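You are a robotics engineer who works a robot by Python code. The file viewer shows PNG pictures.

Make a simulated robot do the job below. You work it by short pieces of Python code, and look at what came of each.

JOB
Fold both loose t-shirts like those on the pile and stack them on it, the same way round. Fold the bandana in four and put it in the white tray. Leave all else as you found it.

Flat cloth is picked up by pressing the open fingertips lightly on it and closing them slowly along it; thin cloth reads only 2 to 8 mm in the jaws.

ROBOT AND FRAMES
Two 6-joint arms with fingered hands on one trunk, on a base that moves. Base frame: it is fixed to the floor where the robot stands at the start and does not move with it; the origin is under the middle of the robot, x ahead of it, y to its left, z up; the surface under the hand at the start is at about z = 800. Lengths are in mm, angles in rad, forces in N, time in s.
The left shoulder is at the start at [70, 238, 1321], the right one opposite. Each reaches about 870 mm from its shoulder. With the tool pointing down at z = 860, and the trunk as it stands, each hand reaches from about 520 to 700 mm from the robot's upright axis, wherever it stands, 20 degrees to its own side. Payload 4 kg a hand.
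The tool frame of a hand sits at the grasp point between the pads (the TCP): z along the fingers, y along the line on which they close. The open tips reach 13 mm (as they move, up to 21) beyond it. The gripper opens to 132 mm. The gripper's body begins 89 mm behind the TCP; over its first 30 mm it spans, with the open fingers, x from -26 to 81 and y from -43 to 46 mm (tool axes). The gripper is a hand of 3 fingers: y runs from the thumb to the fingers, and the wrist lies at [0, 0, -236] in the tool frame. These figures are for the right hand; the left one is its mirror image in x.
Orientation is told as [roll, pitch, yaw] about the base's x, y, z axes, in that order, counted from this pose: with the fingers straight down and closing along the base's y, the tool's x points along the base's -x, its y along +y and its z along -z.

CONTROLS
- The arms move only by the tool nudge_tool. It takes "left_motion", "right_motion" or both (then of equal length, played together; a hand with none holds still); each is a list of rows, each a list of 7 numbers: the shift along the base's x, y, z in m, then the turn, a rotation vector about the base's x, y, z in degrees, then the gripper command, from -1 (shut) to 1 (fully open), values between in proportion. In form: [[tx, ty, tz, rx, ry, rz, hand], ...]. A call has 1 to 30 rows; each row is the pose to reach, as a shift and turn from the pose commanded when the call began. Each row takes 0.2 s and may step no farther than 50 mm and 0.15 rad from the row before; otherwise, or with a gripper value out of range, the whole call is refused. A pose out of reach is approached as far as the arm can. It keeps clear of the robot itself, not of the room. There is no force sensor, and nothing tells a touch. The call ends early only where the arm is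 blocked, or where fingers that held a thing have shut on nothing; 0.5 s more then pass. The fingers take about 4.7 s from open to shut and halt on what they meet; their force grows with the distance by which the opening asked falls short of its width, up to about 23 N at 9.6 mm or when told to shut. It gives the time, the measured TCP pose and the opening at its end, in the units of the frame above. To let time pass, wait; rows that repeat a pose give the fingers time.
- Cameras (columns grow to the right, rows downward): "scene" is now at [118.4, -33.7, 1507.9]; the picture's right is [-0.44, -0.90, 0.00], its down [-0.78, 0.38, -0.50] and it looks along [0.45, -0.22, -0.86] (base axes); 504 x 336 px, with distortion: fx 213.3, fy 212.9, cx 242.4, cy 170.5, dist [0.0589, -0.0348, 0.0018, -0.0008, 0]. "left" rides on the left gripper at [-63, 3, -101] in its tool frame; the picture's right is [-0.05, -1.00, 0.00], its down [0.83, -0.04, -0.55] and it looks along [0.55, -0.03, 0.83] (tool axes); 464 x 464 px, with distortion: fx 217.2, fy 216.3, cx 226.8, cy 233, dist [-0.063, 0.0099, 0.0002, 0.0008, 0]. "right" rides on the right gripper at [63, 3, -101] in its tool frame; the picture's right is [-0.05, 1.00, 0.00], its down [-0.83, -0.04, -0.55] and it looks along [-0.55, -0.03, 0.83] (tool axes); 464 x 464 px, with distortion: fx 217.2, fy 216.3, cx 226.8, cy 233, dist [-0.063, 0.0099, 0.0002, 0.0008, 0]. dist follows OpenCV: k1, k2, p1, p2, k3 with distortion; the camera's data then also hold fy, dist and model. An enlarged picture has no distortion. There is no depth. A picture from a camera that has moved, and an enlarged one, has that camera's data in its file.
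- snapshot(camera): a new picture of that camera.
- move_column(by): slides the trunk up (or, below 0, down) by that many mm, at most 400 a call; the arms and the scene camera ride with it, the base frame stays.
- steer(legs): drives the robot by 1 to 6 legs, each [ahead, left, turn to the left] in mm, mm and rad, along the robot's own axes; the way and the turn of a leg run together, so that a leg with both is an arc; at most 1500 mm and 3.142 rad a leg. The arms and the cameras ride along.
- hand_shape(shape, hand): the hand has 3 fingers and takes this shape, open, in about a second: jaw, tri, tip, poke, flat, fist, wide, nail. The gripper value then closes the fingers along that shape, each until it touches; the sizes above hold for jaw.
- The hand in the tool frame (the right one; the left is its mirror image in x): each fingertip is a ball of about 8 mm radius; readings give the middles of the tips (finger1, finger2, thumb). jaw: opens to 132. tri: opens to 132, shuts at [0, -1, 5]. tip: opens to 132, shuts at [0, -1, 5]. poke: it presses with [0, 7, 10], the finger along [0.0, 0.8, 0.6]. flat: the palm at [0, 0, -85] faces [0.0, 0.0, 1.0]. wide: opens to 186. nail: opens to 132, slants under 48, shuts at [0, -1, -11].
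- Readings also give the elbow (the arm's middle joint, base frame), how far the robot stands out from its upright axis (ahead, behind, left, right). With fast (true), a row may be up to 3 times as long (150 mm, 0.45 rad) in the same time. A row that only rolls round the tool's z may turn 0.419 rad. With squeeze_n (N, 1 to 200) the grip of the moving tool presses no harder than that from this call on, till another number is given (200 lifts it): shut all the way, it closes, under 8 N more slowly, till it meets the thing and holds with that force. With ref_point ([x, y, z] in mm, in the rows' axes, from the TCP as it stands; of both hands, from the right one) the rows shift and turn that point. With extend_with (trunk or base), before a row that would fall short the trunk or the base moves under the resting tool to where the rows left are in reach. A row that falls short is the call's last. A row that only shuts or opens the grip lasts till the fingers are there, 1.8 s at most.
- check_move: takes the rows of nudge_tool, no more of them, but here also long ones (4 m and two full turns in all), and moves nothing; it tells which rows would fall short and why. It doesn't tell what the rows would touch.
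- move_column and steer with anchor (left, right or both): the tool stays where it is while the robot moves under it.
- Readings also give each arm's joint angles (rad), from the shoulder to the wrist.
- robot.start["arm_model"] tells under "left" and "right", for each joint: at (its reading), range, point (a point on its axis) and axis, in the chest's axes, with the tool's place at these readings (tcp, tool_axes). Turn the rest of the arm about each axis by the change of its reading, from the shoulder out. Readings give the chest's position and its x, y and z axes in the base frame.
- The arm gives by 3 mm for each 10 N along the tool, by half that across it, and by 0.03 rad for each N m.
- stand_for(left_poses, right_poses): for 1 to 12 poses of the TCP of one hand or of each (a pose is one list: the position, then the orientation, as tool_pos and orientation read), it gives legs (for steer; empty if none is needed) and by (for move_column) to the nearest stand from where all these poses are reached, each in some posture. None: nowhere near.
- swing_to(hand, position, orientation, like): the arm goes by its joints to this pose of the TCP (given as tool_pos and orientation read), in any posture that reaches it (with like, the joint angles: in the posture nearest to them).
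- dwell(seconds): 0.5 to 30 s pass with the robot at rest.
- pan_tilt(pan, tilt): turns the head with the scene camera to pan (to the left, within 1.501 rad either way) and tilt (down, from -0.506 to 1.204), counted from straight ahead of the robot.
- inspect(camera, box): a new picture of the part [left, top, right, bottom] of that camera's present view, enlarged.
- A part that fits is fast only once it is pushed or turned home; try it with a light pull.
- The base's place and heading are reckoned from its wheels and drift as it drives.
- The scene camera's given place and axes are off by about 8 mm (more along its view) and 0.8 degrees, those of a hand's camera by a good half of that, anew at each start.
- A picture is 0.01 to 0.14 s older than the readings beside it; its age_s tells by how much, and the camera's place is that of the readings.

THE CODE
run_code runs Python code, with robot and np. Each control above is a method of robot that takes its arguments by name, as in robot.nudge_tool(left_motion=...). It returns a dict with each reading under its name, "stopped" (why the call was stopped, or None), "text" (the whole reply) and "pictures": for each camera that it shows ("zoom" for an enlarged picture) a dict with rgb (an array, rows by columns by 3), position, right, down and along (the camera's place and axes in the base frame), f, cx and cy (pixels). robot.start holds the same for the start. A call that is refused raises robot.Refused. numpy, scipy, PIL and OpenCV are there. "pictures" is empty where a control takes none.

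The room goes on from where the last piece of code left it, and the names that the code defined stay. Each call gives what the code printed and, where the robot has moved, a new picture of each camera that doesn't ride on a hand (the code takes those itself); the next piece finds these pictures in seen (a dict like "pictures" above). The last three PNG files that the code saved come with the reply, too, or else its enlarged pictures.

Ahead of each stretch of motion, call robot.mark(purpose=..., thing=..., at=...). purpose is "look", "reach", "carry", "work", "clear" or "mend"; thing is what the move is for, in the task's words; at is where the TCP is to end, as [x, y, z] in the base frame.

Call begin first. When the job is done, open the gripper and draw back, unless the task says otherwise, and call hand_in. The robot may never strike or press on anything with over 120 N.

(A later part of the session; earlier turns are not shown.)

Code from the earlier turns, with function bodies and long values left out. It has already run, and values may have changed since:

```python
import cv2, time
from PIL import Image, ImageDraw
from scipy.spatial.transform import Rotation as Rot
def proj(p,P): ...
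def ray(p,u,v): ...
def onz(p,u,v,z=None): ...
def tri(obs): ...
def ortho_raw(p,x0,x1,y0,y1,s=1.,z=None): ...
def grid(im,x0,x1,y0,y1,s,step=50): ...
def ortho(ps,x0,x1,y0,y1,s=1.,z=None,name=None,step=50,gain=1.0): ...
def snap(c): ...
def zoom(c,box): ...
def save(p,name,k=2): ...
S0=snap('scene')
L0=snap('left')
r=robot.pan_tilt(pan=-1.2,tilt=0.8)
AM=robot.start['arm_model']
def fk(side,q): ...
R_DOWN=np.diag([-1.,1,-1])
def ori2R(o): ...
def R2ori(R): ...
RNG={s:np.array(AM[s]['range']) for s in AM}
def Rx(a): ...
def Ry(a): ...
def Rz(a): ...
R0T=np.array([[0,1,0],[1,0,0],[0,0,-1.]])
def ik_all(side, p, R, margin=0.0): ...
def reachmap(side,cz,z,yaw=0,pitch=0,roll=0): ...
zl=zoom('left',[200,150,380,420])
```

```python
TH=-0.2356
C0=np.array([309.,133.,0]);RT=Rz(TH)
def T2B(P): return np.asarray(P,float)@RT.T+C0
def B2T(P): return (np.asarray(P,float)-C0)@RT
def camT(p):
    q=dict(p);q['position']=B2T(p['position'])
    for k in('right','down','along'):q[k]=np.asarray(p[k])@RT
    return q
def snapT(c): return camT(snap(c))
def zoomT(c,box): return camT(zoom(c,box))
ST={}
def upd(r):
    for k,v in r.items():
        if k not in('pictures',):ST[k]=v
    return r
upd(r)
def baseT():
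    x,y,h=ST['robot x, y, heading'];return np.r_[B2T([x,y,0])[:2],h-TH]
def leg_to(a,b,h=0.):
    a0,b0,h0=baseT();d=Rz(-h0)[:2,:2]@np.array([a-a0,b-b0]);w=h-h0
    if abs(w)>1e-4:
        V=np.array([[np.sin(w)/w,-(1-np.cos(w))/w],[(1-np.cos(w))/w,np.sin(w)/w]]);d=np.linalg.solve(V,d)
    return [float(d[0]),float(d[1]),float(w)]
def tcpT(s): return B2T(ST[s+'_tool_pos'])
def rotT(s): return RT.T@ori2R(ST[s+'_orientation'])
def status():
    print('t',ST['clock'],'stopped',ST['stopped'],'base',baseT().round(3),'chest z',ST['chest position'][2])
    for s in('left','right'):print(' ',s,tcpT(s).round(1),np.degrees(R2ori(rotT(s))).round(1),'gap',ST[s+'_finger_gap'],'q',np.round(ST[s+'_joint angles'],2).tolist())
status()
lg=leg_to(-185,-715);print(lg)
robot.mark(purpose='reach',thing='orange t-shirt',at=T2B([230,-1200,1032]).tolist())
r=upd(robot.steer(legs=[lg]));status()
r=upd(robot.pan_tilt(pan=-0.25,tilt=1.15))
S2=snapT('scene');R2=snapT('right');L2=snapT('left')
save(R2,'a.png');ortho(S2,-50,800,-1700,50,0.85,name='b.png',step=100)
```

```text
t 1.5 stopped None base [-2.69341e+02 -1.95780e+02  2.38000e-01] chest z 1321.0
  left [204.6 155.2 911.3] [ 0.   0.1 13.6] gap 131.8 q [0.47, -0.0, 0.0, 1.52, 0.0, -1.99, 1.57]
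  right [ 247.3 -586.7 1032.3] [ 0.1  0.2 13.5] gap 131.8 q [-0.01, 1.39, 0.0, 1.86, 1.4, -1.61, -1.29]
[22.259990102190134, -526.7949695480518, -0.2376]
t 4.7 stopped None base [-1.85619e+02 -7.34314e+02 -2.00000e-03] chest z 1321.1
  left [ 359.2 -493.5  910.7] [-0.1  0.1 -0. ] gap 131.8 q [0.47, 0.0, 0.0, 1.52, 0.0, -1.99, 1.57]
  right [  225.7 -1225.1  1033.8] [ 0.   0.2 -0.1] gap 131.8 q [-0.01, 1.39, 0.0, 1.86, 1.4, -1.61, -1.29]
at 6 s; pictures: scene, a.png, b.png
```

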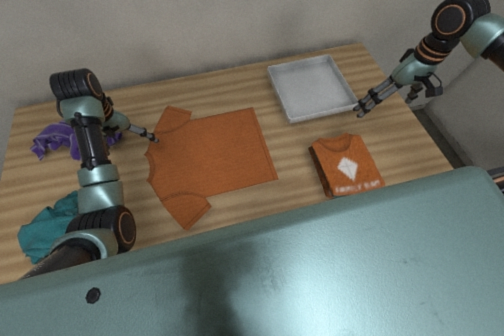

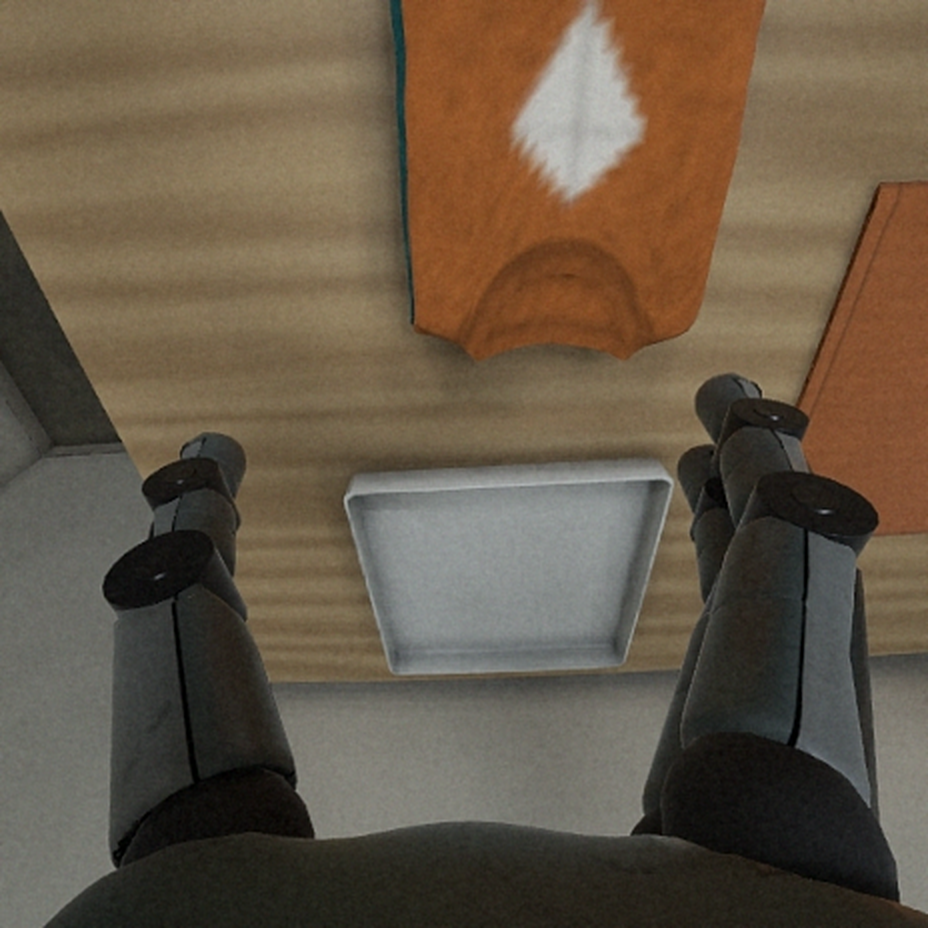

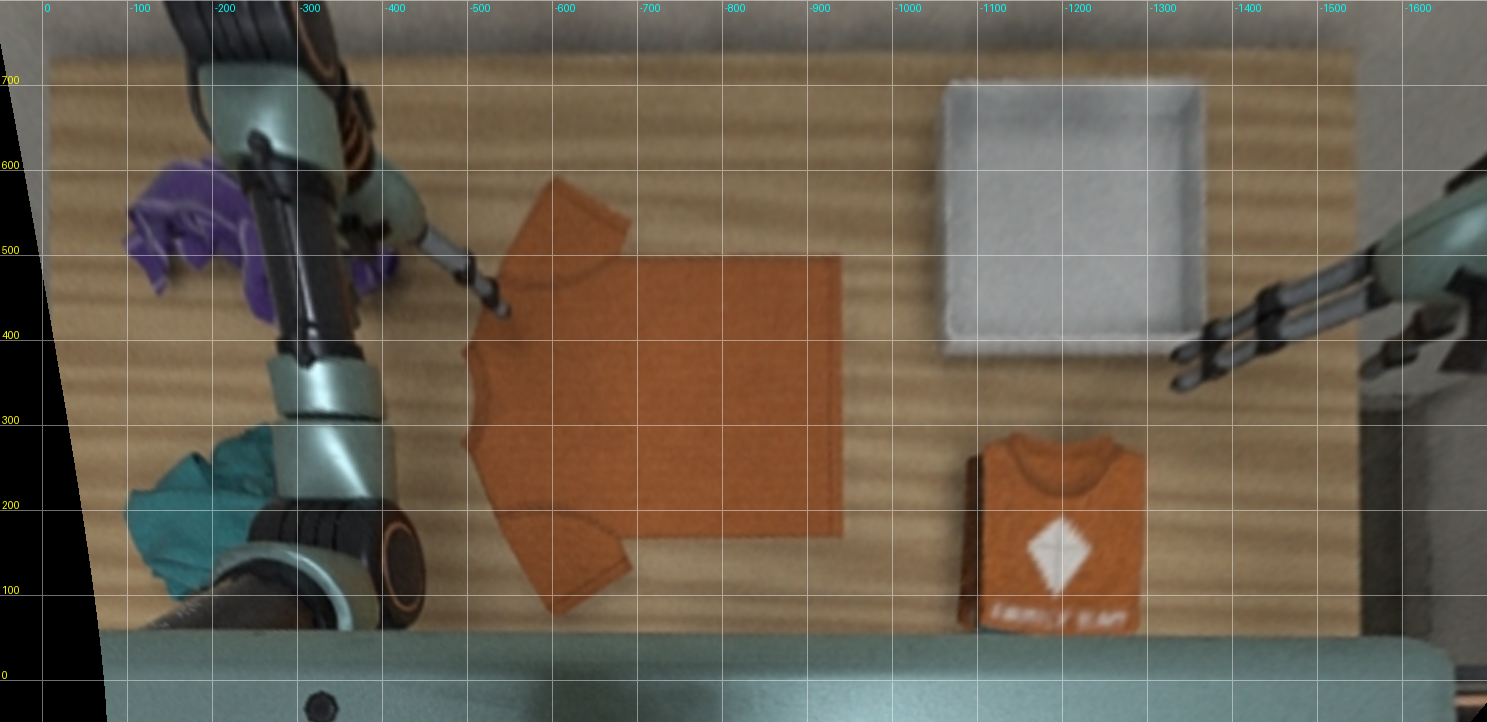

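```python
Zp=zoomT('scene',[300,122,396,206]);save(Zp,'a.png',2.5)
Zr=zoomT('right',[180,0,400,200]);save(Zr,'b.png',2)
print(Zp['rgb'].shape,Zr['rgb'].shape)
Zs=zoomT('scene',[135,95,290,240])
ortho(Zs,40,640,-1000,-440,1.7,name='c.png')
```

```text
(332, 504, 3) (464, 464, 3)
at 6 s; pictures: a.png, b.png, c.png
```

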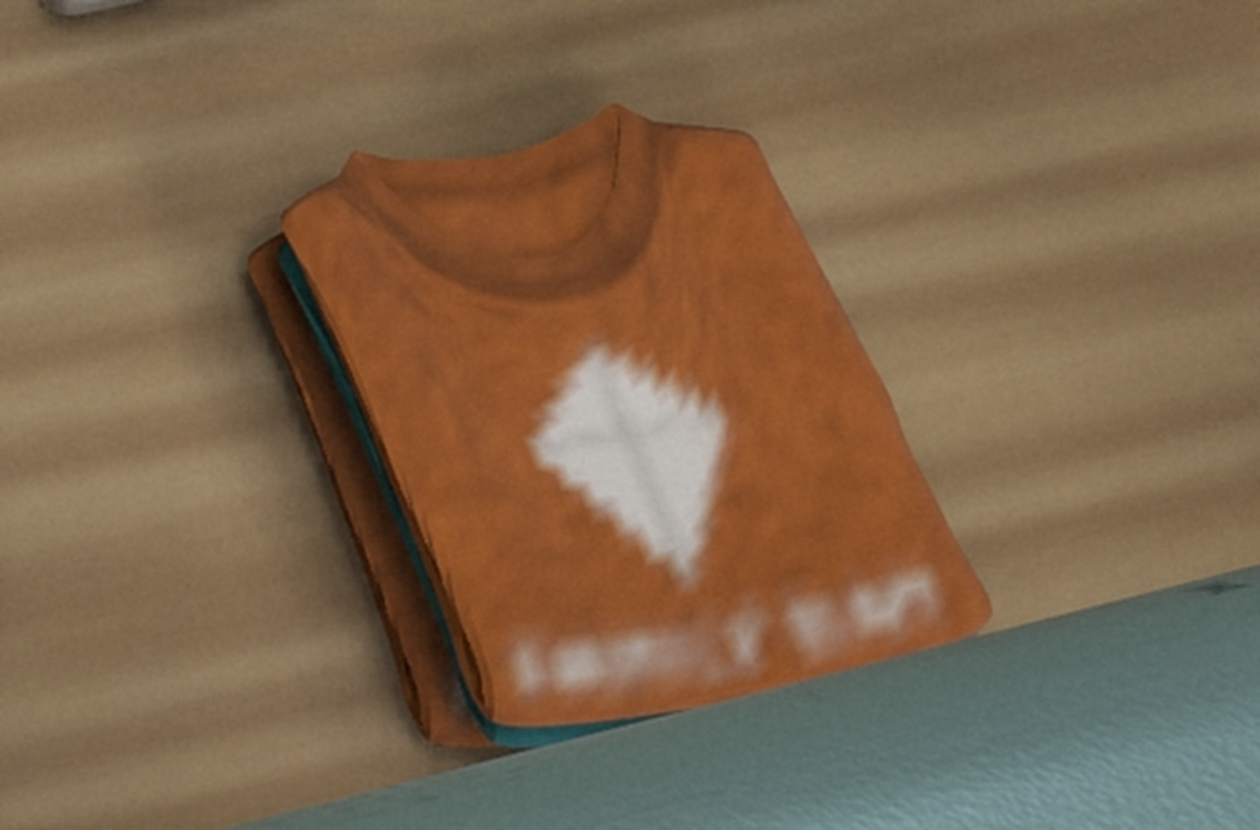

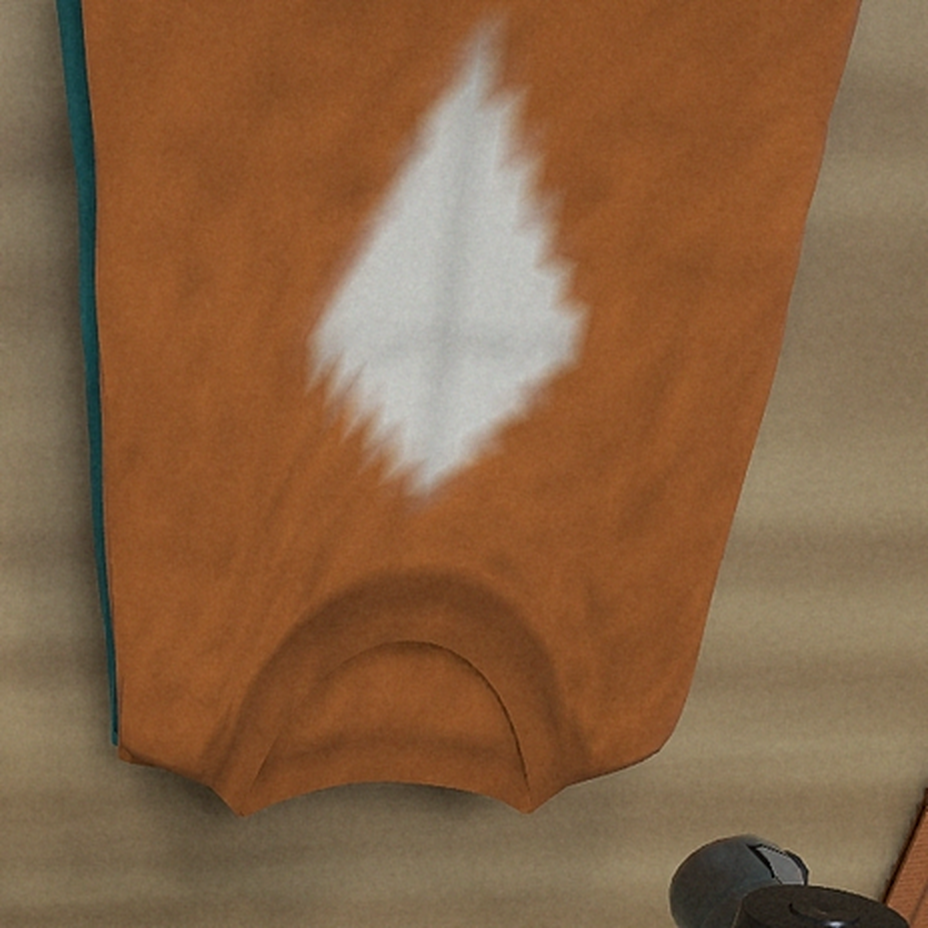

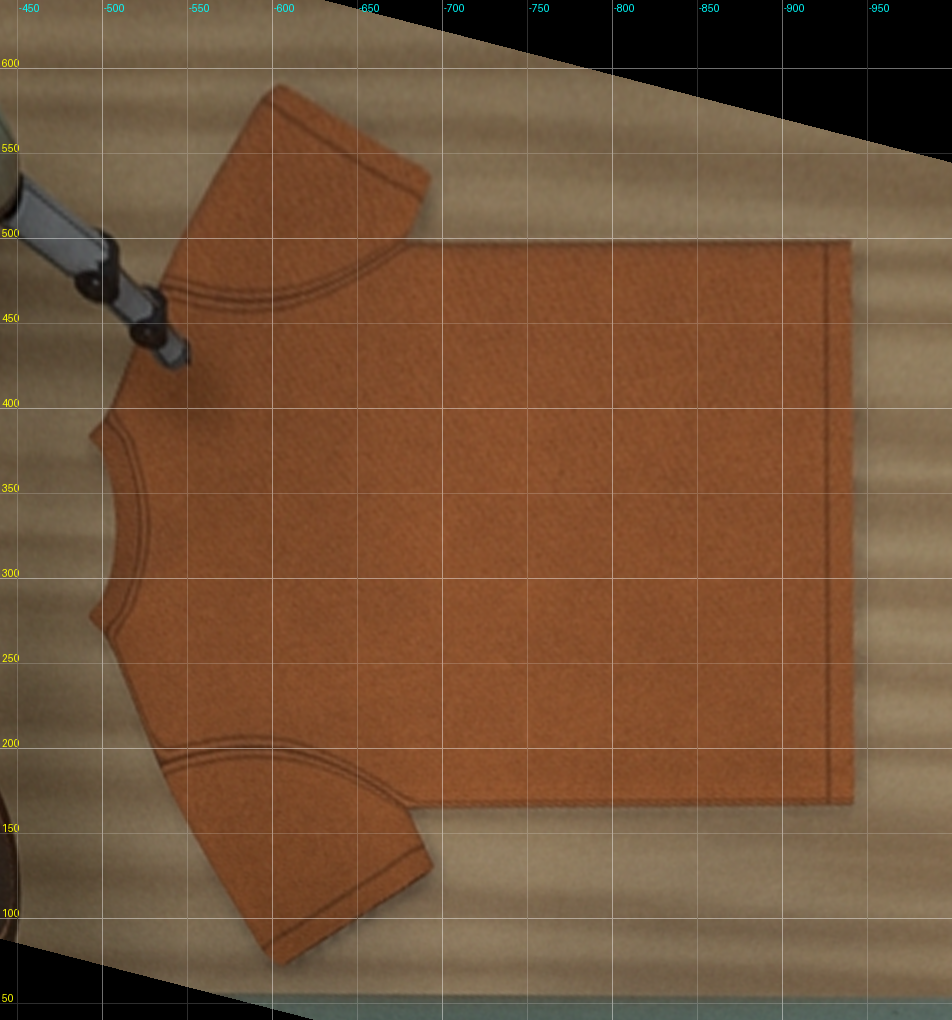

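```python
for a,b in [((358,151),(527,812)),((616,103),(243,815)),((690,585),(492,22)),((603,345),(422,495)),((530,440),(587,322))]:
    X,e=tri([(Zp,a[0]/2.5-.3,a[1]/2.5-.3),(Zr,b[0]/2-.25,b[1]/2-.25)]);print(X.round(1),np.round(e,1))
ortho(Zp,0,340,-1330,-1020,2.5,z=835,name='a.png')
ortho(R2,0,340,-1330,-1020,2.5,z=835,name='b.png')
Zq=zoomT('scene',[305,140,345,202]);save(Zq,'c.png',2.5)
```

```text
[  267.  -1117.5   853.3] [2.4 3.3]
[  261.9 -1214.8   855.3] [2.7 3.7]
[   83.5 -1155.7   853.9] [2.9 6.7]
[  171.4 -1164.    858.6] [3.8 6.4]
[  140.2 -1125.    860.3] [1.  1.8]
at 6 s; pictures: a.png, b.png, c.png
```

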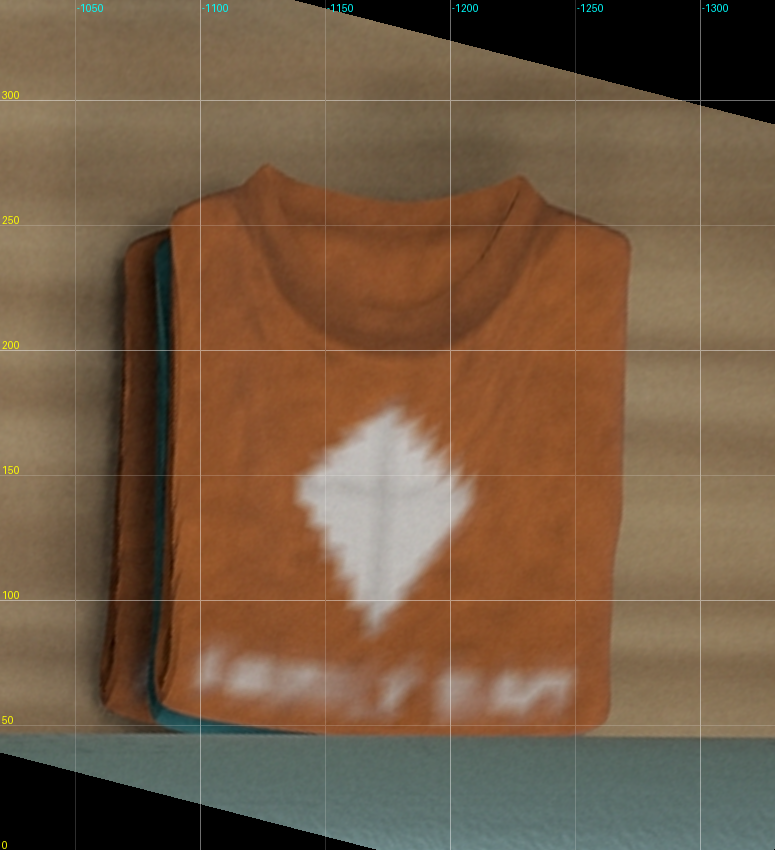

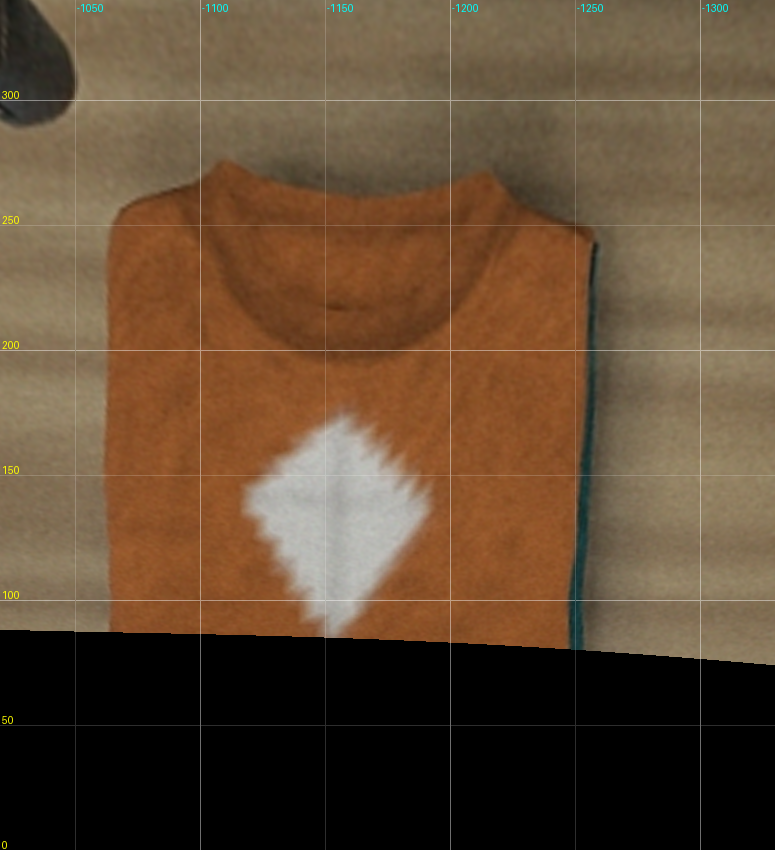

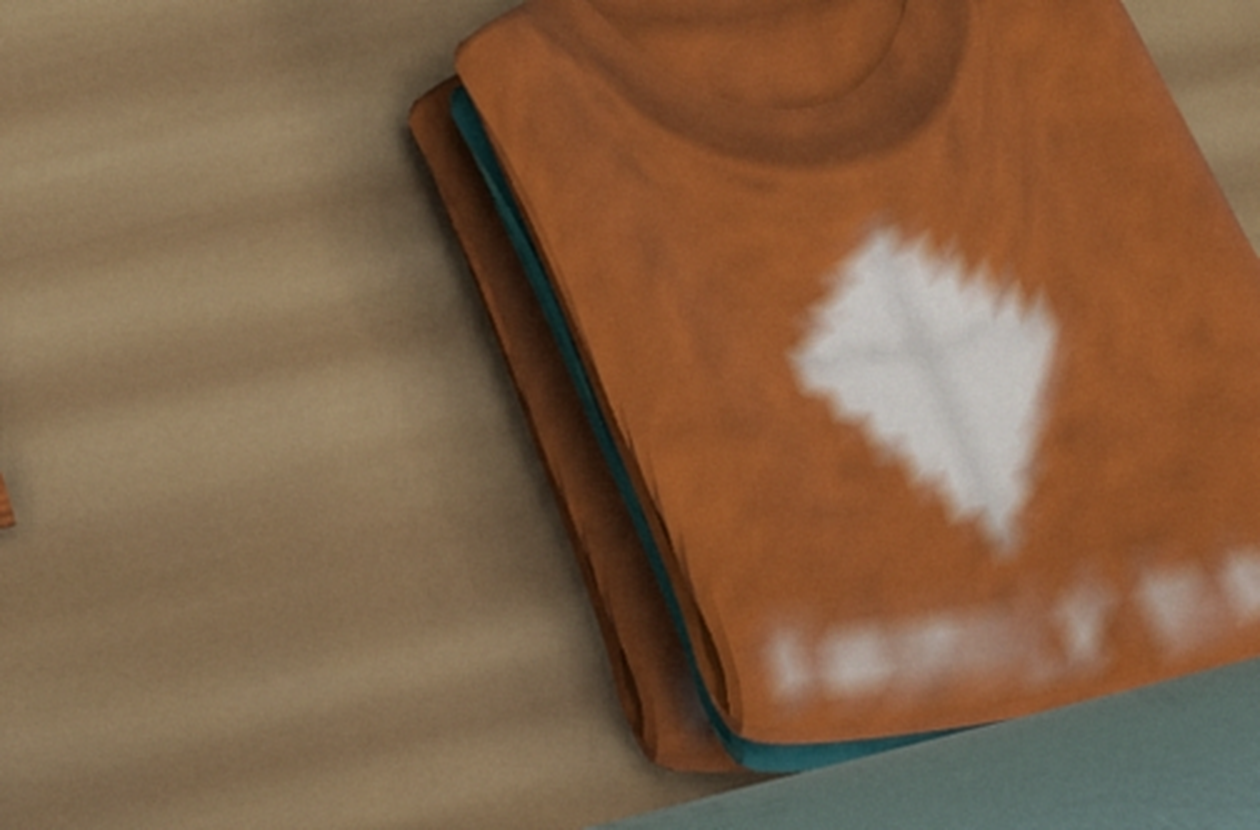

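```python
from scipy.spatial.transform import Slerp
from scipy.interpolate import PchipInterpolator
def O(yaw=0,fwd=0,left=0): return Rx(np.radians(left))@Ry(-np.radians(fwd))@Rz(np.radians(yaw))@R_DOWN
def tipext(gap):
    y=gap/2+8; return 13-72+np.sqrt(72**2-(y-41)**2)+8
def ikT(side,p,R,base,cz,flip=False):
    Rb=Rz(base[2]);pc=Rb.T@(np.asarray(p,float)-[base[0],base[1],cz])
    sols=ik_all(side,pc,Rb.T@R,-0.6)
    sols=[q for q in sols if q[1]<=np.pi/2 and (q[5]<0)!=flip]
    return sols[0] if sols else None
def qmargin(side,q):
    if q is None:return -1.
    m=np.minimum(q-RNG[side][:,0],RNG[side][:,1]-q);m[2]=9;m[3]=min(q[3]-0.35,RNG[side][3,1]-q[3])*0.6;return m.min()
def margin(poses,base,cz): return min(qmargin(s,ikT(s,p,R,base,cz)) for s,p,R in poses)
def best_stand(poses,As,Bs,Hs,Zs,top=6):
    res=[(round(margin(poses,(a,b,np.radians(h)),z),3),a,b,h,z) for a in As for b in Bs for h in Hs for z in Zs]
    res.sort(reverse=True);return res[:top]
CMD={};GAP={'left':132.,'right':132.}
def sync(sides=('left','right')):
    for s in sides: CMD[s]=(tcpT(s).copy(),rotT(s).copy())
sync()
def path(side,wps,start=None):
    # wps: (rows to get there, pos, R, gap); smooth (pchip) through the waypoints
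    p0,R0,g0=start if start else (CMD[side][0],CMD[side][1],GAP[side])
    ts=[0];P=[np.array(p0,float)];Rs=[R0];G=[g0]
    for n,p,R,g in wps:
        ts.append(ts[-1]+n);P.append(P[-1] if p is None else np.array(p,float));Rs.append(Rs[-1] if R is None else R);G.append(G[-1] if g is None else g)
    t=np.arange(1,ts[-1]+1)
    Pp=PchipInterpolator(ts,np.array(P))(t) if len(ts)>2 else P[0]+np.outer(t/ts[-1],P[1]-P[0])
    Rr=Slerp(ts,Rot.from_matrix(np.array(Rs)))(t).as_matrix()
    Gg=np.interp(t,ts,G)
    return [(Pp[i],Rr[i],Gg[i]) for i in range(len(t))]
def torows(side,tr):
    p0,R0=CMD[side];rows=[]
    for p,R,g in tr:
        d=RT@(np.asarray(p)-p0)/1000;rv=np.degrees(RT@Rot.from_matrix(R@R0.T).as_rotvec())
        rows.append([*map(float,d),*map(float,rv),float(np.clip(g/66-1,-1,1))])
    return rows
def show(side,tr,base=None,cz=None,every=1):
    base=baseT() if base is None else base;cz=ST['chest position'][2] if cz is None else cz
    pp,Rp=CMD[side];ms=[]
    for i,(p,R,g) in enumerate(tr):
        q=ikT(side,p,R,base,cz);m=qmargin(side,q);ms.append(m)
        if every and (i%every==0 or i==len(tr)-1):print(side[0],i,np.round(p),'step %.0f %.2f'%(np.linalg.norm(p-pp),Rot.from_matrix(R@Rp.T).magnitude()),'gap %.0f'%g,'m %.2f'%m,None if q is None else q.round(2).tolist())
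        pp,Rp=p,R
    print(side,'min margin %.3f at %d of %d'%(min(ms),int(np.argmin(ms)),len(ms)))
def chk(left=None,right=None):
    kw={}
    if left:kw['left_motion']=torows('left',left[:30])
    if right:kw['right_motion']=torows('right',right[:30])
    print(robot.check_move(**kw)['text'])
def run(left=None,right=None,**kw):
    n=max(len(left or []),len(right or []))
    trs={s:(t+[t[-1]]*(n-len(t))) for s,t in(('left',left),('right',right)) if t}
    for i in range(0,n,30):
        a={s+'_motion':torows(s,t[i:i+30]) for s,t in trs.items()}
        r=upd(robot.nudge_tool(**a,**kw))
        for s,t in trs.items():
            p,R,g=t[i:i+30][-1];CMD[s]=(np.array(p,float),R);GAP[s]=g
        bad=r['stopped'] or any(np.linalg.norm(tcpT(s)-CMD[s][0])>12 for s in trs)
        if bad:
            print('!!',r['text']);sync(tuple(trs));return False
    return True
def err():
    for s in('left','right'):print(' ',s,'meas-cmd',(tcpT(s)-CMD[s][0]).round(1),'tips',ST[s+'_fingertips'],'gap',ST[s+'_finger_gap'])
def mark(purpose,thing,at): robot.mark(purpose=purpose,thing=thing,at=[float(x) for x in T2B(at)])
def drive(a,b,h=0.,**kw):
    b0=baseT();r=upd(robot.steer(legs=[leg_to(a,b,h)],**kw));b1=baseT()
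    if r['stopped']:print(r['text'])
    sync();return r
def column(z,**kw):
    r=upd(robot.move_column(by=float(z-ST['chest position'][2]),**kw))
    if r['stopped']:print(r['text'])
    sync();return r
D=O(-90)
poses=[('left',(108,-615,815),D),('left',(150,-615,900),D),('left',(242,-615,935),D),('left',(385,-615,840),D),('right',(195,-922,815),D),('right',(242,-922,870),D),('right',(320,-922,840),D)]
print(best_stand(poses,[-240,-210,-185,-160],[-734,-750,-770,-790],[0],[1321,1350,1380,1410]))
print([ (z,round(margin(poses,baseT(),z),3)) for z in (1321,1350,1380,1410)])
save(L2,'a.png')
```

```text
[(np.float64(0.107), -210, -790, 0, 1410), (np.float64(0.08), -185, -790, 0, 1410), (np.float64(0.051), -160, -790, 0, 1410), (np.float64(0.047), -210, -790, 0, 1380), (np.float64(0.04), -210, -770, 0, 1410), (np.float64(0.037), -185, -790, 0, 1380)]
[(1321, np.float64(-0.404)), (1350, np.float64(-0.309)), (1380, np.float64(-0.224)), (1410, np.float64(-0.15))]
at 6 s; pictures: a.png
```

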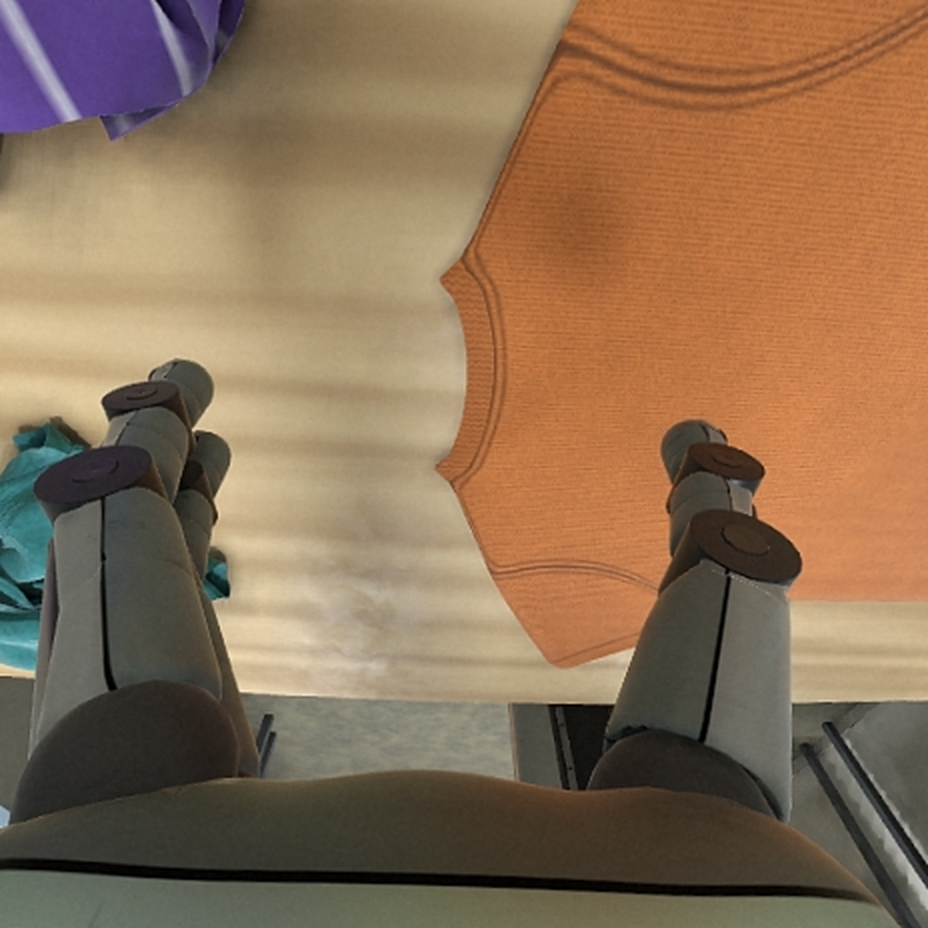

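```python
print(best_stand(poses,[-220,-205,-190],[-780,-790,-800],[0],[1390,1400,1410,1420],4))
b=(-205,-790,0);cz=1408
sh=np.array([b[0]-baseT()[0],b[1]-baseT()[1],cz-ST['chest position'][2]])
stL=(CMD['left'][0]+sh,CMD['left'][1],132);stR=(CMD['right'][0]+sh,CMD['right'][1],132)
tL=path('left',[(8,(200,-585,930),O(-50),75),(8,(108,-615,860),D,30)],stL)
tR=path('right',[(8,(215,-1075,960),O(-50),75),(8,(195,-922,860),D,30)],stR)
show('left',tL,b,cz,2);show('right',tR,b,cz,2)
```

```text
[(np.float64(0.107), -205, -790, 0, 1420), (np.float64(0.102), -205, -790, 0, 1410), (np.float64(0.095), -190, -790, 0, 1420), (np.float64(0.094), -205, -790, 0, 1400)]
l 0 [ 320. -556.  990.] step 106 0.11 gap 125 m 0.03 [0.42, -0.01, 0.0, 1.56, -0.01, -1.98, 1.46]
l 2 [ 281. -564.  973.] step 21 0.11 gap 111 m 0.02 [0.28, -0.04, 0.0, 1.7, -0.04, -1.98, 1.24]
l 4 [ 246. -573.  956.] step 20 0.11 gap 96 m 0.04 [0.16, -0.08, 0.0, 1.8, -0.08, -1.97, 1.01]
l 6 [ 214. -581.  939.] step 18 0.11 gap 82 m 0.08 [0.05, -0.12, 0.0, 1.88, -0.12, -1.93, 0.77]
l 8 [ 186. -589.  921.] step 17 0.09 gap 69 m 0.13 [-0.05, -0.16, 0.0, 1.93, -0.16, -1.87, 0.55]
l 10 [ 161. -597.  904.] step 16 0.09 gap 58 m 0.20 [-0.14, -0.2, 0.0, 1.96, -0.2, -1.81, 0.36]
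l 12 [ 137. -604.  886.] step 15 0.09 gap 47 m 0.17 [-0.23, -0.24, 0.0, 1.98, -0.23, -1.74, 0.17]
l 14 [ 117. -611.  869.] step 14 0.09 gap 36 m 0.13 [-0.3, -0.27, 0.0, 1.97, -0.26, -1.66, -0.02]
l 15 [ 108. -615.  860.] step 13 0.09 gap 30 m 0.12 [-0.33, -0.28, 0.0, 1.97, -0.27, -1.63, -0.11]
left min margin 0.021 at 1 of 16
r 0 [  209. -1255.  1096.] step 71 0.11 gap 125 m 0.22 [0.09, 1.13, 0.0, 1.88, 1.18, -1.79, -1.17]
r 2 [  213. -1199.  1052.] step 35 0.11 gap 111 m 0.08 [0.11, 0.82, 0.0, 1.94, 0.89, -1.93, -0.95]
r 4 [  214. -1146.  1012.] step 32 0.11 gap 96 m 0.01 [0.1, 0.54, 0.0, 1.96, 0.6, -2.0, -0.81]
r 6 [  215. -1098.   976.] step 29 0.11 gap 82 m 0.01 [0.08, 0.3, 0.0, 1.94, 0.33, -2.0, -0.69]
r 8 [  215. -1053.   945.] step 26 0.09 gap 69 m 0.06 [0.06, 0.1, 0.0, 1.89, 0.11, -1.95, -0.58]
r 10 [  212. -1012.   917.] step 25 0.09 gap 58 m 0.14 [0.03, -0.06, 0.0, 1.84, -0.06, -1.86, -0.45]
r 12 [ 206. -973.  891.] step 23 0.09 gap 47 m 0.21 [-0.0, -0.19, 0.0, 1.78, -0.2, -1.77, -0.3]
r 14 [ 199. -938.  869.] step 20 0.09 gap 36 m 0.10 [-0.03, -0.3, 0.0, 1.71, -0.3, -1.67, -0.13]
r 15 [ 195. -922.  860.] step 19 0.09 gap 30 m 0.06 [-0.05, -0.34, 0.0, 1.68, -0.34, -1.63, -0.04]
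right min margin -0.002 at 5 of 16
at 6 s; pictures: none, as the robot has not moved
```

```python
mark('reach','orange t-shirt, near sleeve and hem corner',(108,-615,860))
column(1405);drive(-205,-788);status()
tL=path('left',[(8,(200,-585,925),O(-50,8),75),(8,(108,-615,860),D,30)])
tR=path('right',[(8,(215,-1075,955),O(-50,10),75),(8,(195,-922,860),D,30)])
show('left',tL,every=0);show('right',tR,every=0);chk(tL,tR)
if run(tL,tR):
    status();err()
    L3=snapT('left');R3=snapT('right')
    save(L3,'a.png');save(R3,'b.png')
    A=ortho(L3,20,280,-740,-480,2.5,step=20);B=ortho(R3,80,340,-1060,-800,2.5,step=20)
    I=Image.new('RGB',(1300,650));I.paste(A,(0,0));I.paste(B,(650,0));I.save('c.png')
```

```text
t 9.5 stopped None base [-2.03505e+02 -7.84475e+02  7.00000e-03] chest z 1405.3
  left [ 338.  -551.2  996. ] [0.2 0.1 0.1] gap 131.8 q [0.47, 0.0, 0.0, 1.52, 0.0, -1.99, 1.57]
  right [  206.7 -1283.8  1115.3] [ 0.3  0.2 -0. ] gap 131.8 q [-0.01, 1.39, 0.0, 1.86, 1.4, -1.61, -1.29]
left min margin 0.036 at 0 of 16
right min margin 0.077 at 15 of 16
left hand would fall short: row 10, 11, 12, 13, 14, 15, 16 (row 10: the arm would meet the robot's body; short by 9.0 mm and 0.052 rad; no clear posture reaches the last pose from here; it does with the base -71.0 mm ahead and -71.0 to the left; it does with the tool turned by [-0.227, -0.14, 0.0] rad about the base axes; with extend_with the robot looks for a place from which the rows are in reach)
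right hand would fall short: row 13, 14, 15, 16 (row 13: the arm would meet the robot's body; short by 17.0 mm and 0.07 rad; no clear posture reaches the last pose from here; it does with the base 71.0 mm ahead and 71.0 to the left; it does with the tool turned by [0.262, -0.052, 0.0] rad about the base axes; with extend_with the robot looks for a place from which the rows are in reach)
left fingertips at the last pose, as now bent (base frame): [[340.0, -516.0, 854.0], [346.0, -492.0, 854.0], [198.0, -469.0, 856.0]]
right fingertips at the last pose, as now bent (base frame): [[358.0, -810.0, 857.0], [352.0, -834.0, 857.0], [210.0, -787.0, 859.0]]
!! clock: 12.5
left_tool_pos: [348.7, -479.1, 912.7]
left_orientation: [0.091, -0.068, -1.229]
left_finger_gap: 62.6
left_shape: jaw
left_fingertips: [[-11.9, 39.0, 5.4], [11.5, 39.7, 4.9], [-0.1, -39.9, 4.2]]
left_joint angles: [-0.166, -0.176, 0.0, 2.025, -0.162, -1.738, 0.504]
left_elbow: [15.0, -417.0, 1090.0]
left hand out of reach, approached as far as the arm can: row 10 (row 10: the arm would meet the robot's body; short by 10.0 mm and 0.052 rad)
right_tool_pos: [276.1, -916.2, 928.5]
right_orientation: [0.107, -0.072, -1.283]
right_finger_gap: 63.4
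right_shape: jaw
right_fingertips: [[11.4, 40.3, 4.8], [-12.1, 39.9, 5.1], [-0.5, -41.2, 3.9]]
right_joint angles: [-0.066, 0.014, 0.0, 1.986, 0.005, -1.791, -0.522]
right_elbow: [-53.0, -837.0, 1084.0]
left joints allow a turn about the tool's z of: [3.491, -2.443]
right joints allow a turn about the tool's z of: [3.491, -2.443]
trunk travel left (down, up): [-851.0, 89.0]
robot x, y, heading: [-71.8, -582.0, -0.227]
stands out: [480.0, 250.0, 300.0, 300.0]
chest position: [-71.3, -583.5, 1405.3]
chest axes: [[0.9726, -0.2326, -0.0014], [0.2326, 0.9726, 0.0002], [0.0014, -0.0005, 1.0]]
head pan, tilt: [-0.25, 1.152]
at 13 s; pictures: scene
```

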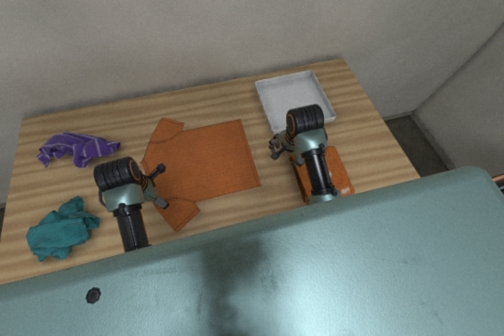

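```python
status()
def feas(side,p,R):
    t=robot.check_move(**{side+'_motion':torows(side,[(p,R,30)])})['text']
    return t
def chestT():
    return B2T(ST['chest position']),RT.T@np.array(ST['chest axes']).T
def pose_of(side,q):
    p,R,_=fk(side,q);c,Rc=chestT();return c+Rc@p,Rc@R
t0=time.time()
print(feas('left',(200,-560,900),D));print(time.time()-t0)
for q4 in (1.0,1.7):
  print('q4',q4)
  for q1 in (-0.4,-0.2,0,0.2,0.4,0.6,0.8):
    line=''
    for q2 in (-0.05,-0.1,-0.15,-0.2,-0.25,-0.3,-0.35,-0.39):
        p,R=pose_of('left',[q1,q2,0,q4,0,-min(q1+q4,1.6),0])
        t=feas('left',p,R);line+=' '+('B' if 'body' in t else 'x' if 'fall short:' in t else '.')
    print(q1,line)
print(time.time()-t0)
```

```text
t 12.5 stopped None base [-2.03380e+02 -7.84137e+02  9.00000e-03] chest z 1405.3
  left [ 181.5 -585.9  912.7] [  5.2  -3.9 -56.9] gap 62.6 q [-0.17, -0.18, 0.0, 2.02, -0.16, -1.74, 0.5]
  right [  212.9 -1027.9   928.5] [  6.1  -4.1 -60. ] gap 63.4 q [-0.07, 0.01, 0.0, 1.99, 0.0, -1.79, -0.52]
every row is in reach
left fingertips at the last pose, as now bent (base frame): [[408.0, -480.0, 895.0], [413.0, -457.0, 895.0], [334.0, -450.0, 896.0]]
0.05609726905822754
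q4 1.0
-0.4  . . B B B B B B
-0.2  . . B B B B B B
0  . . . B B B B B
0.2  . . . B B B B B
0.4  . . . B B B B B
0.6  . . . B B B B B
0.8  . . B B B B B B
q4 1.7
-0.4  . . . B B B B B
-0.2  . . . B B B B B
0  . . . B B B B B
0.2  . . B B B B B B
0.4  . B B B B B B B
0.6  B B B B B B B B
0.8  B B B B B B B B
15.484977006912231
at 13 s; pictures: scene
```

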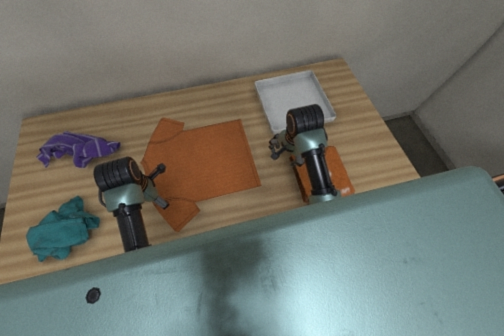

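```python
for s in RNG: RNG[s][1,0]=-0.17
def chk(left=None,right=None,quiet=False):
    ok=True
    n=max(len(left or []),len(right or []))
    kw={}
    for s,t in(('left',left),('right',right)):
        if t:
            t=t+[t[-1]]*(n-len(t));idx=np.unique(np.linspace(0,n-1,min(n,30)).round().astype(int))
            kw[s+'_motion']=torows(s,[t[i] for i in idx])
    t=robot.check_move(**kw)['text'];ok='fall short' not in t
    if not ok or not quiet:print('\n'.join(l for l in t.split('\n') if 'fingertips at' not in l))
    return ok
def go(left=None,right=None,**kw):
    for s,t in(('left',left),('right',right)):
        if t:
            pp,Rp=CMD[s]
            for p,R,g in t:
                lim=3 if kw.get('fast') else 1
                assert np.linalg.norm(p-pp)<=50*lim and Rot.from_matrix(R@Rp.T).magnitude()<=0.15*lim,('step',s,p,np.linalg.norm(p-pp),Rot.from_matrix(R@Rp.T).magnitude())
                pp,Rp=p,R
    assert chk(left,right,True),'not in reach'
    ok=run(left,right,**kw);assert ok,'stopped';return ok
def tips(R,gap):
    y=gap/2+8;return np.array([[12,y,5],[-12,y,5],[0,-y-1,4]])@R.T
def zc(R,gap,surf): return surf+8-tips(R,gap)[:,2].min()
GAP={'left':63,'right':63};sync()
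for tl,tr in((10,10),(11,11),(10,12),(12,12)):
    OL=O(-90,4,-tl);OR=O(-90,4,tr)
    print(tl,tr,[round(qmargin(s,ikT(s,p,R,baseT(),1405)),3) for s,p,R in [('left',(108,-615,815),OL),('left',(108,-615,860),OL),('right',(195,-922,815),OR),('right',(195,-922,860),OR)]],tips(OL,30).round(1).tolist())
OL=O(-90,4,-9);OR=O(-90,4,13)
tL=path('left',[(8,(108,-615,860),OL,30)]);tR=path('right',[(8,(195,-922,860),OR,30)])
show('left',tL,every=0);show('right',tR,every=0);chk(tL,tR)
```

```text
10 10 [np.float64(0.051), np.float64(0.024), np.float64(-0.0), np.float64(-0.029)] [[23.3, 11.2, -5.4], [23.3, -12.4, -1.2], [-23.7, -1.0, -5.6]]
11 11 [np.float64(0.067), np.float64(0.044), np.float64(0.012), np.float64(-0.014)] [[23.3, 11.1, -5.6], [23.3, -12.4, -1.0], [-23.7, -1.1, -5.6]]
10 12 [np.float64(0.051), np.float64(0.024), np.float64(0.025), np.float64(0.0)] [[23.3, 11.2, -5.4], [23.3, -12.4, -1.2], [-23.7, -1.0, -5.6]]
12 12 [np.float64(0.083), np.float64(0.064), np.float64(0.025), np.float64(0.0)] [[23.3, 11.0, -5.8], [23.3, -12.4, -0.8], [-23.7, -1.2, -5.5]]
left min margin -0.021 at 0 of 8
right min margin 0.015 at 7 of 8
every row is in reach
at 13 s; pictures: scene
```

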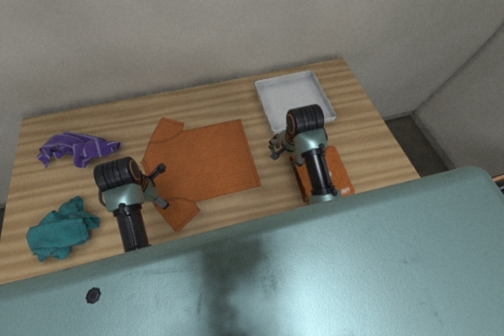

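```python
mark('reach','orange t-shirt, near sleeve and hem corner',(108,-615,850))
tL=path('left',[(7,(108,-615,850),OL,30)]);tR=path('right',[(7,(195,-922,850),OR,30)])
go(tL,tR);status();err()
def side_by_side(ims,name):
    W=sum(i.size[0] for i in ims);H=max(i.size[1] for i in ims);I=Image.new('RGB',(W,H));x=0
    for i in ims:I.paste(i,(x,0));x+=i.size[0]
    I.save(name)
def big(p,k=1.5):
    I=Image.fromarray(p['rgb']);return I.resize((int(I.size[0]*k),int(I.size[1]*k)),Image.LANCZOS)
def hands(name='a.png',k=1.6):
    L=snapT('left');R=snapT('right');side_by_side([big(L,k),big(R,k)],name);return L,R
L3,R3=hands()
side_by_side([ortho(L3,20,280,-740,-480,2.5,step=20,z=803),ortho(R3,80,340,-1060,-800,2.5,step=20,z=803)],'c.png')
```

```text
t 14.4 stopped None base [-2.03380e+02 -7.84137e+02  7.00000e-03] chest z 1405.3
  left [ 107.6 -615.   849.8] [  3.9  -8.9 -90.1] gap 29.2 q [-0.38, -0.14, 0.0, 2.0, 0.02, -1.55, -0.06]
  right [ 194.5 -921.5  850.7] [  3.6  12.9 -90.1] gap 29.9 q [-0.11, -0.17, 0.0, 1.75, 0.06, -1.58, -0.01]
  left meas-cmd [-0.4  0.  -0.2] tips [[-11.5, 21.3, 4.9], [11.9, 22.1, 5.4], [0.3, -20.8, 3.1]] gap 29.2
  right meas-cmd [-0.5  0.5  0.7] tips [[12.5, 22.9, 5.2], [-12.0, 23.6, 5.5], [-0.6, -21.7, 4.5]] gap 29.9
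at 14 s; pictures: scene, a.png, c.png
```

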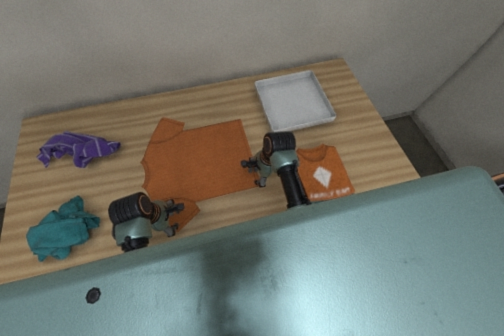

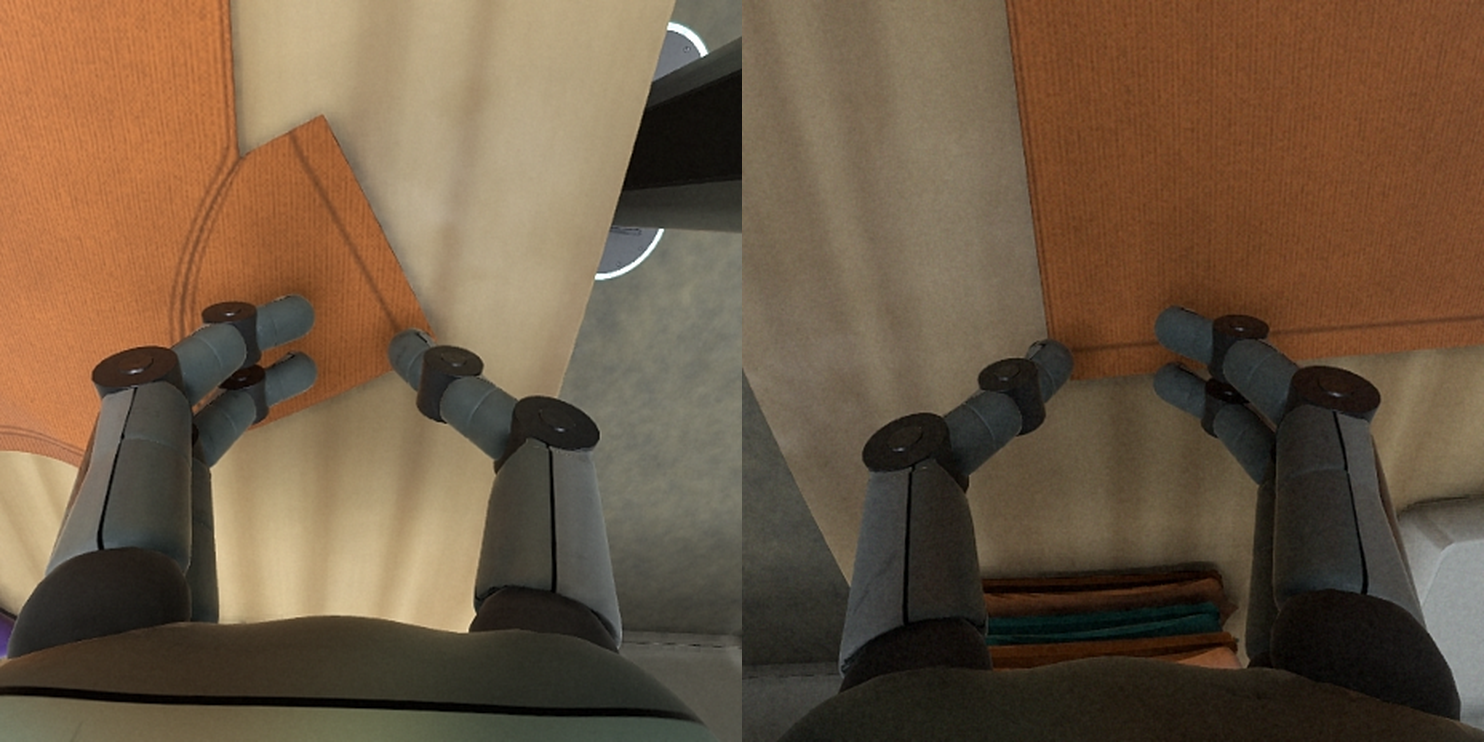

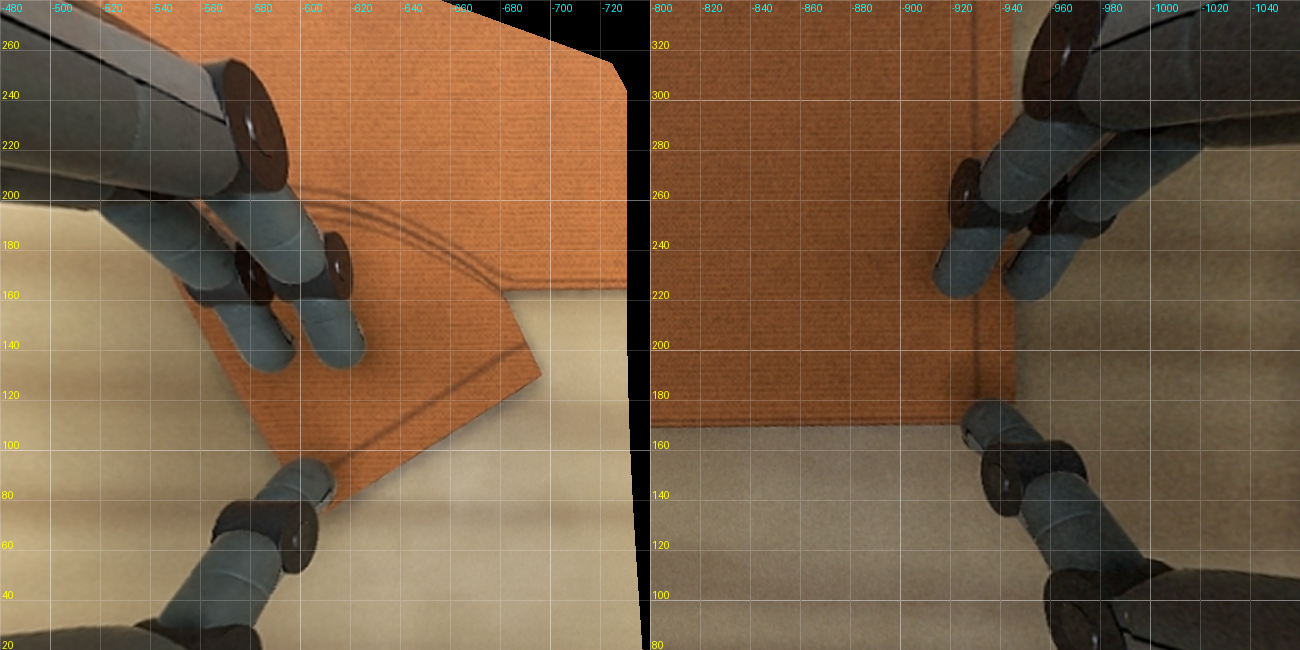

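```python
def tipsT(s): return tcpT(s)+np.array(ST[s+'_fingertips'])@rotT(s).T
ims=[]
for s,box in(('left',[150,160,310,280]),('right',[160,160,320,280])):
    z=zoomT(s,box);I=big(z,1.6);Dr=ImageDraw.Draw(I)
    for P in tipsT(s):
        uv=proj(z,P)*1.6;rad=8*z['f']/((P-z['position'])@z['along'])*1.6
        Dr.ellipse([uv[0]-rad,uv[1]-rad,uv[0]+rad,uv[1]+rad],outline=(255,0,0))
    ims.append(I);print(s,z['f'],tipsT(s).round(1))
side_by_side(ims,'a.png')
zp=zoomT('right',[140,330,330,440]);save(zp,'b.png',2.5)
```

```text
left 620.2 [[ 129.2 -626.9  848.2]
 [ 130.1 -603.8  844.1]
 [  87.1 -615.3  845.3]]
right 619.9 [[ 217.7 -908.5  849.8]
 [ 218.3 -932.3  844.1]
 [ 173.1 -920.7  844.9]]
at 14 s; pictures: a.png, b.png
```

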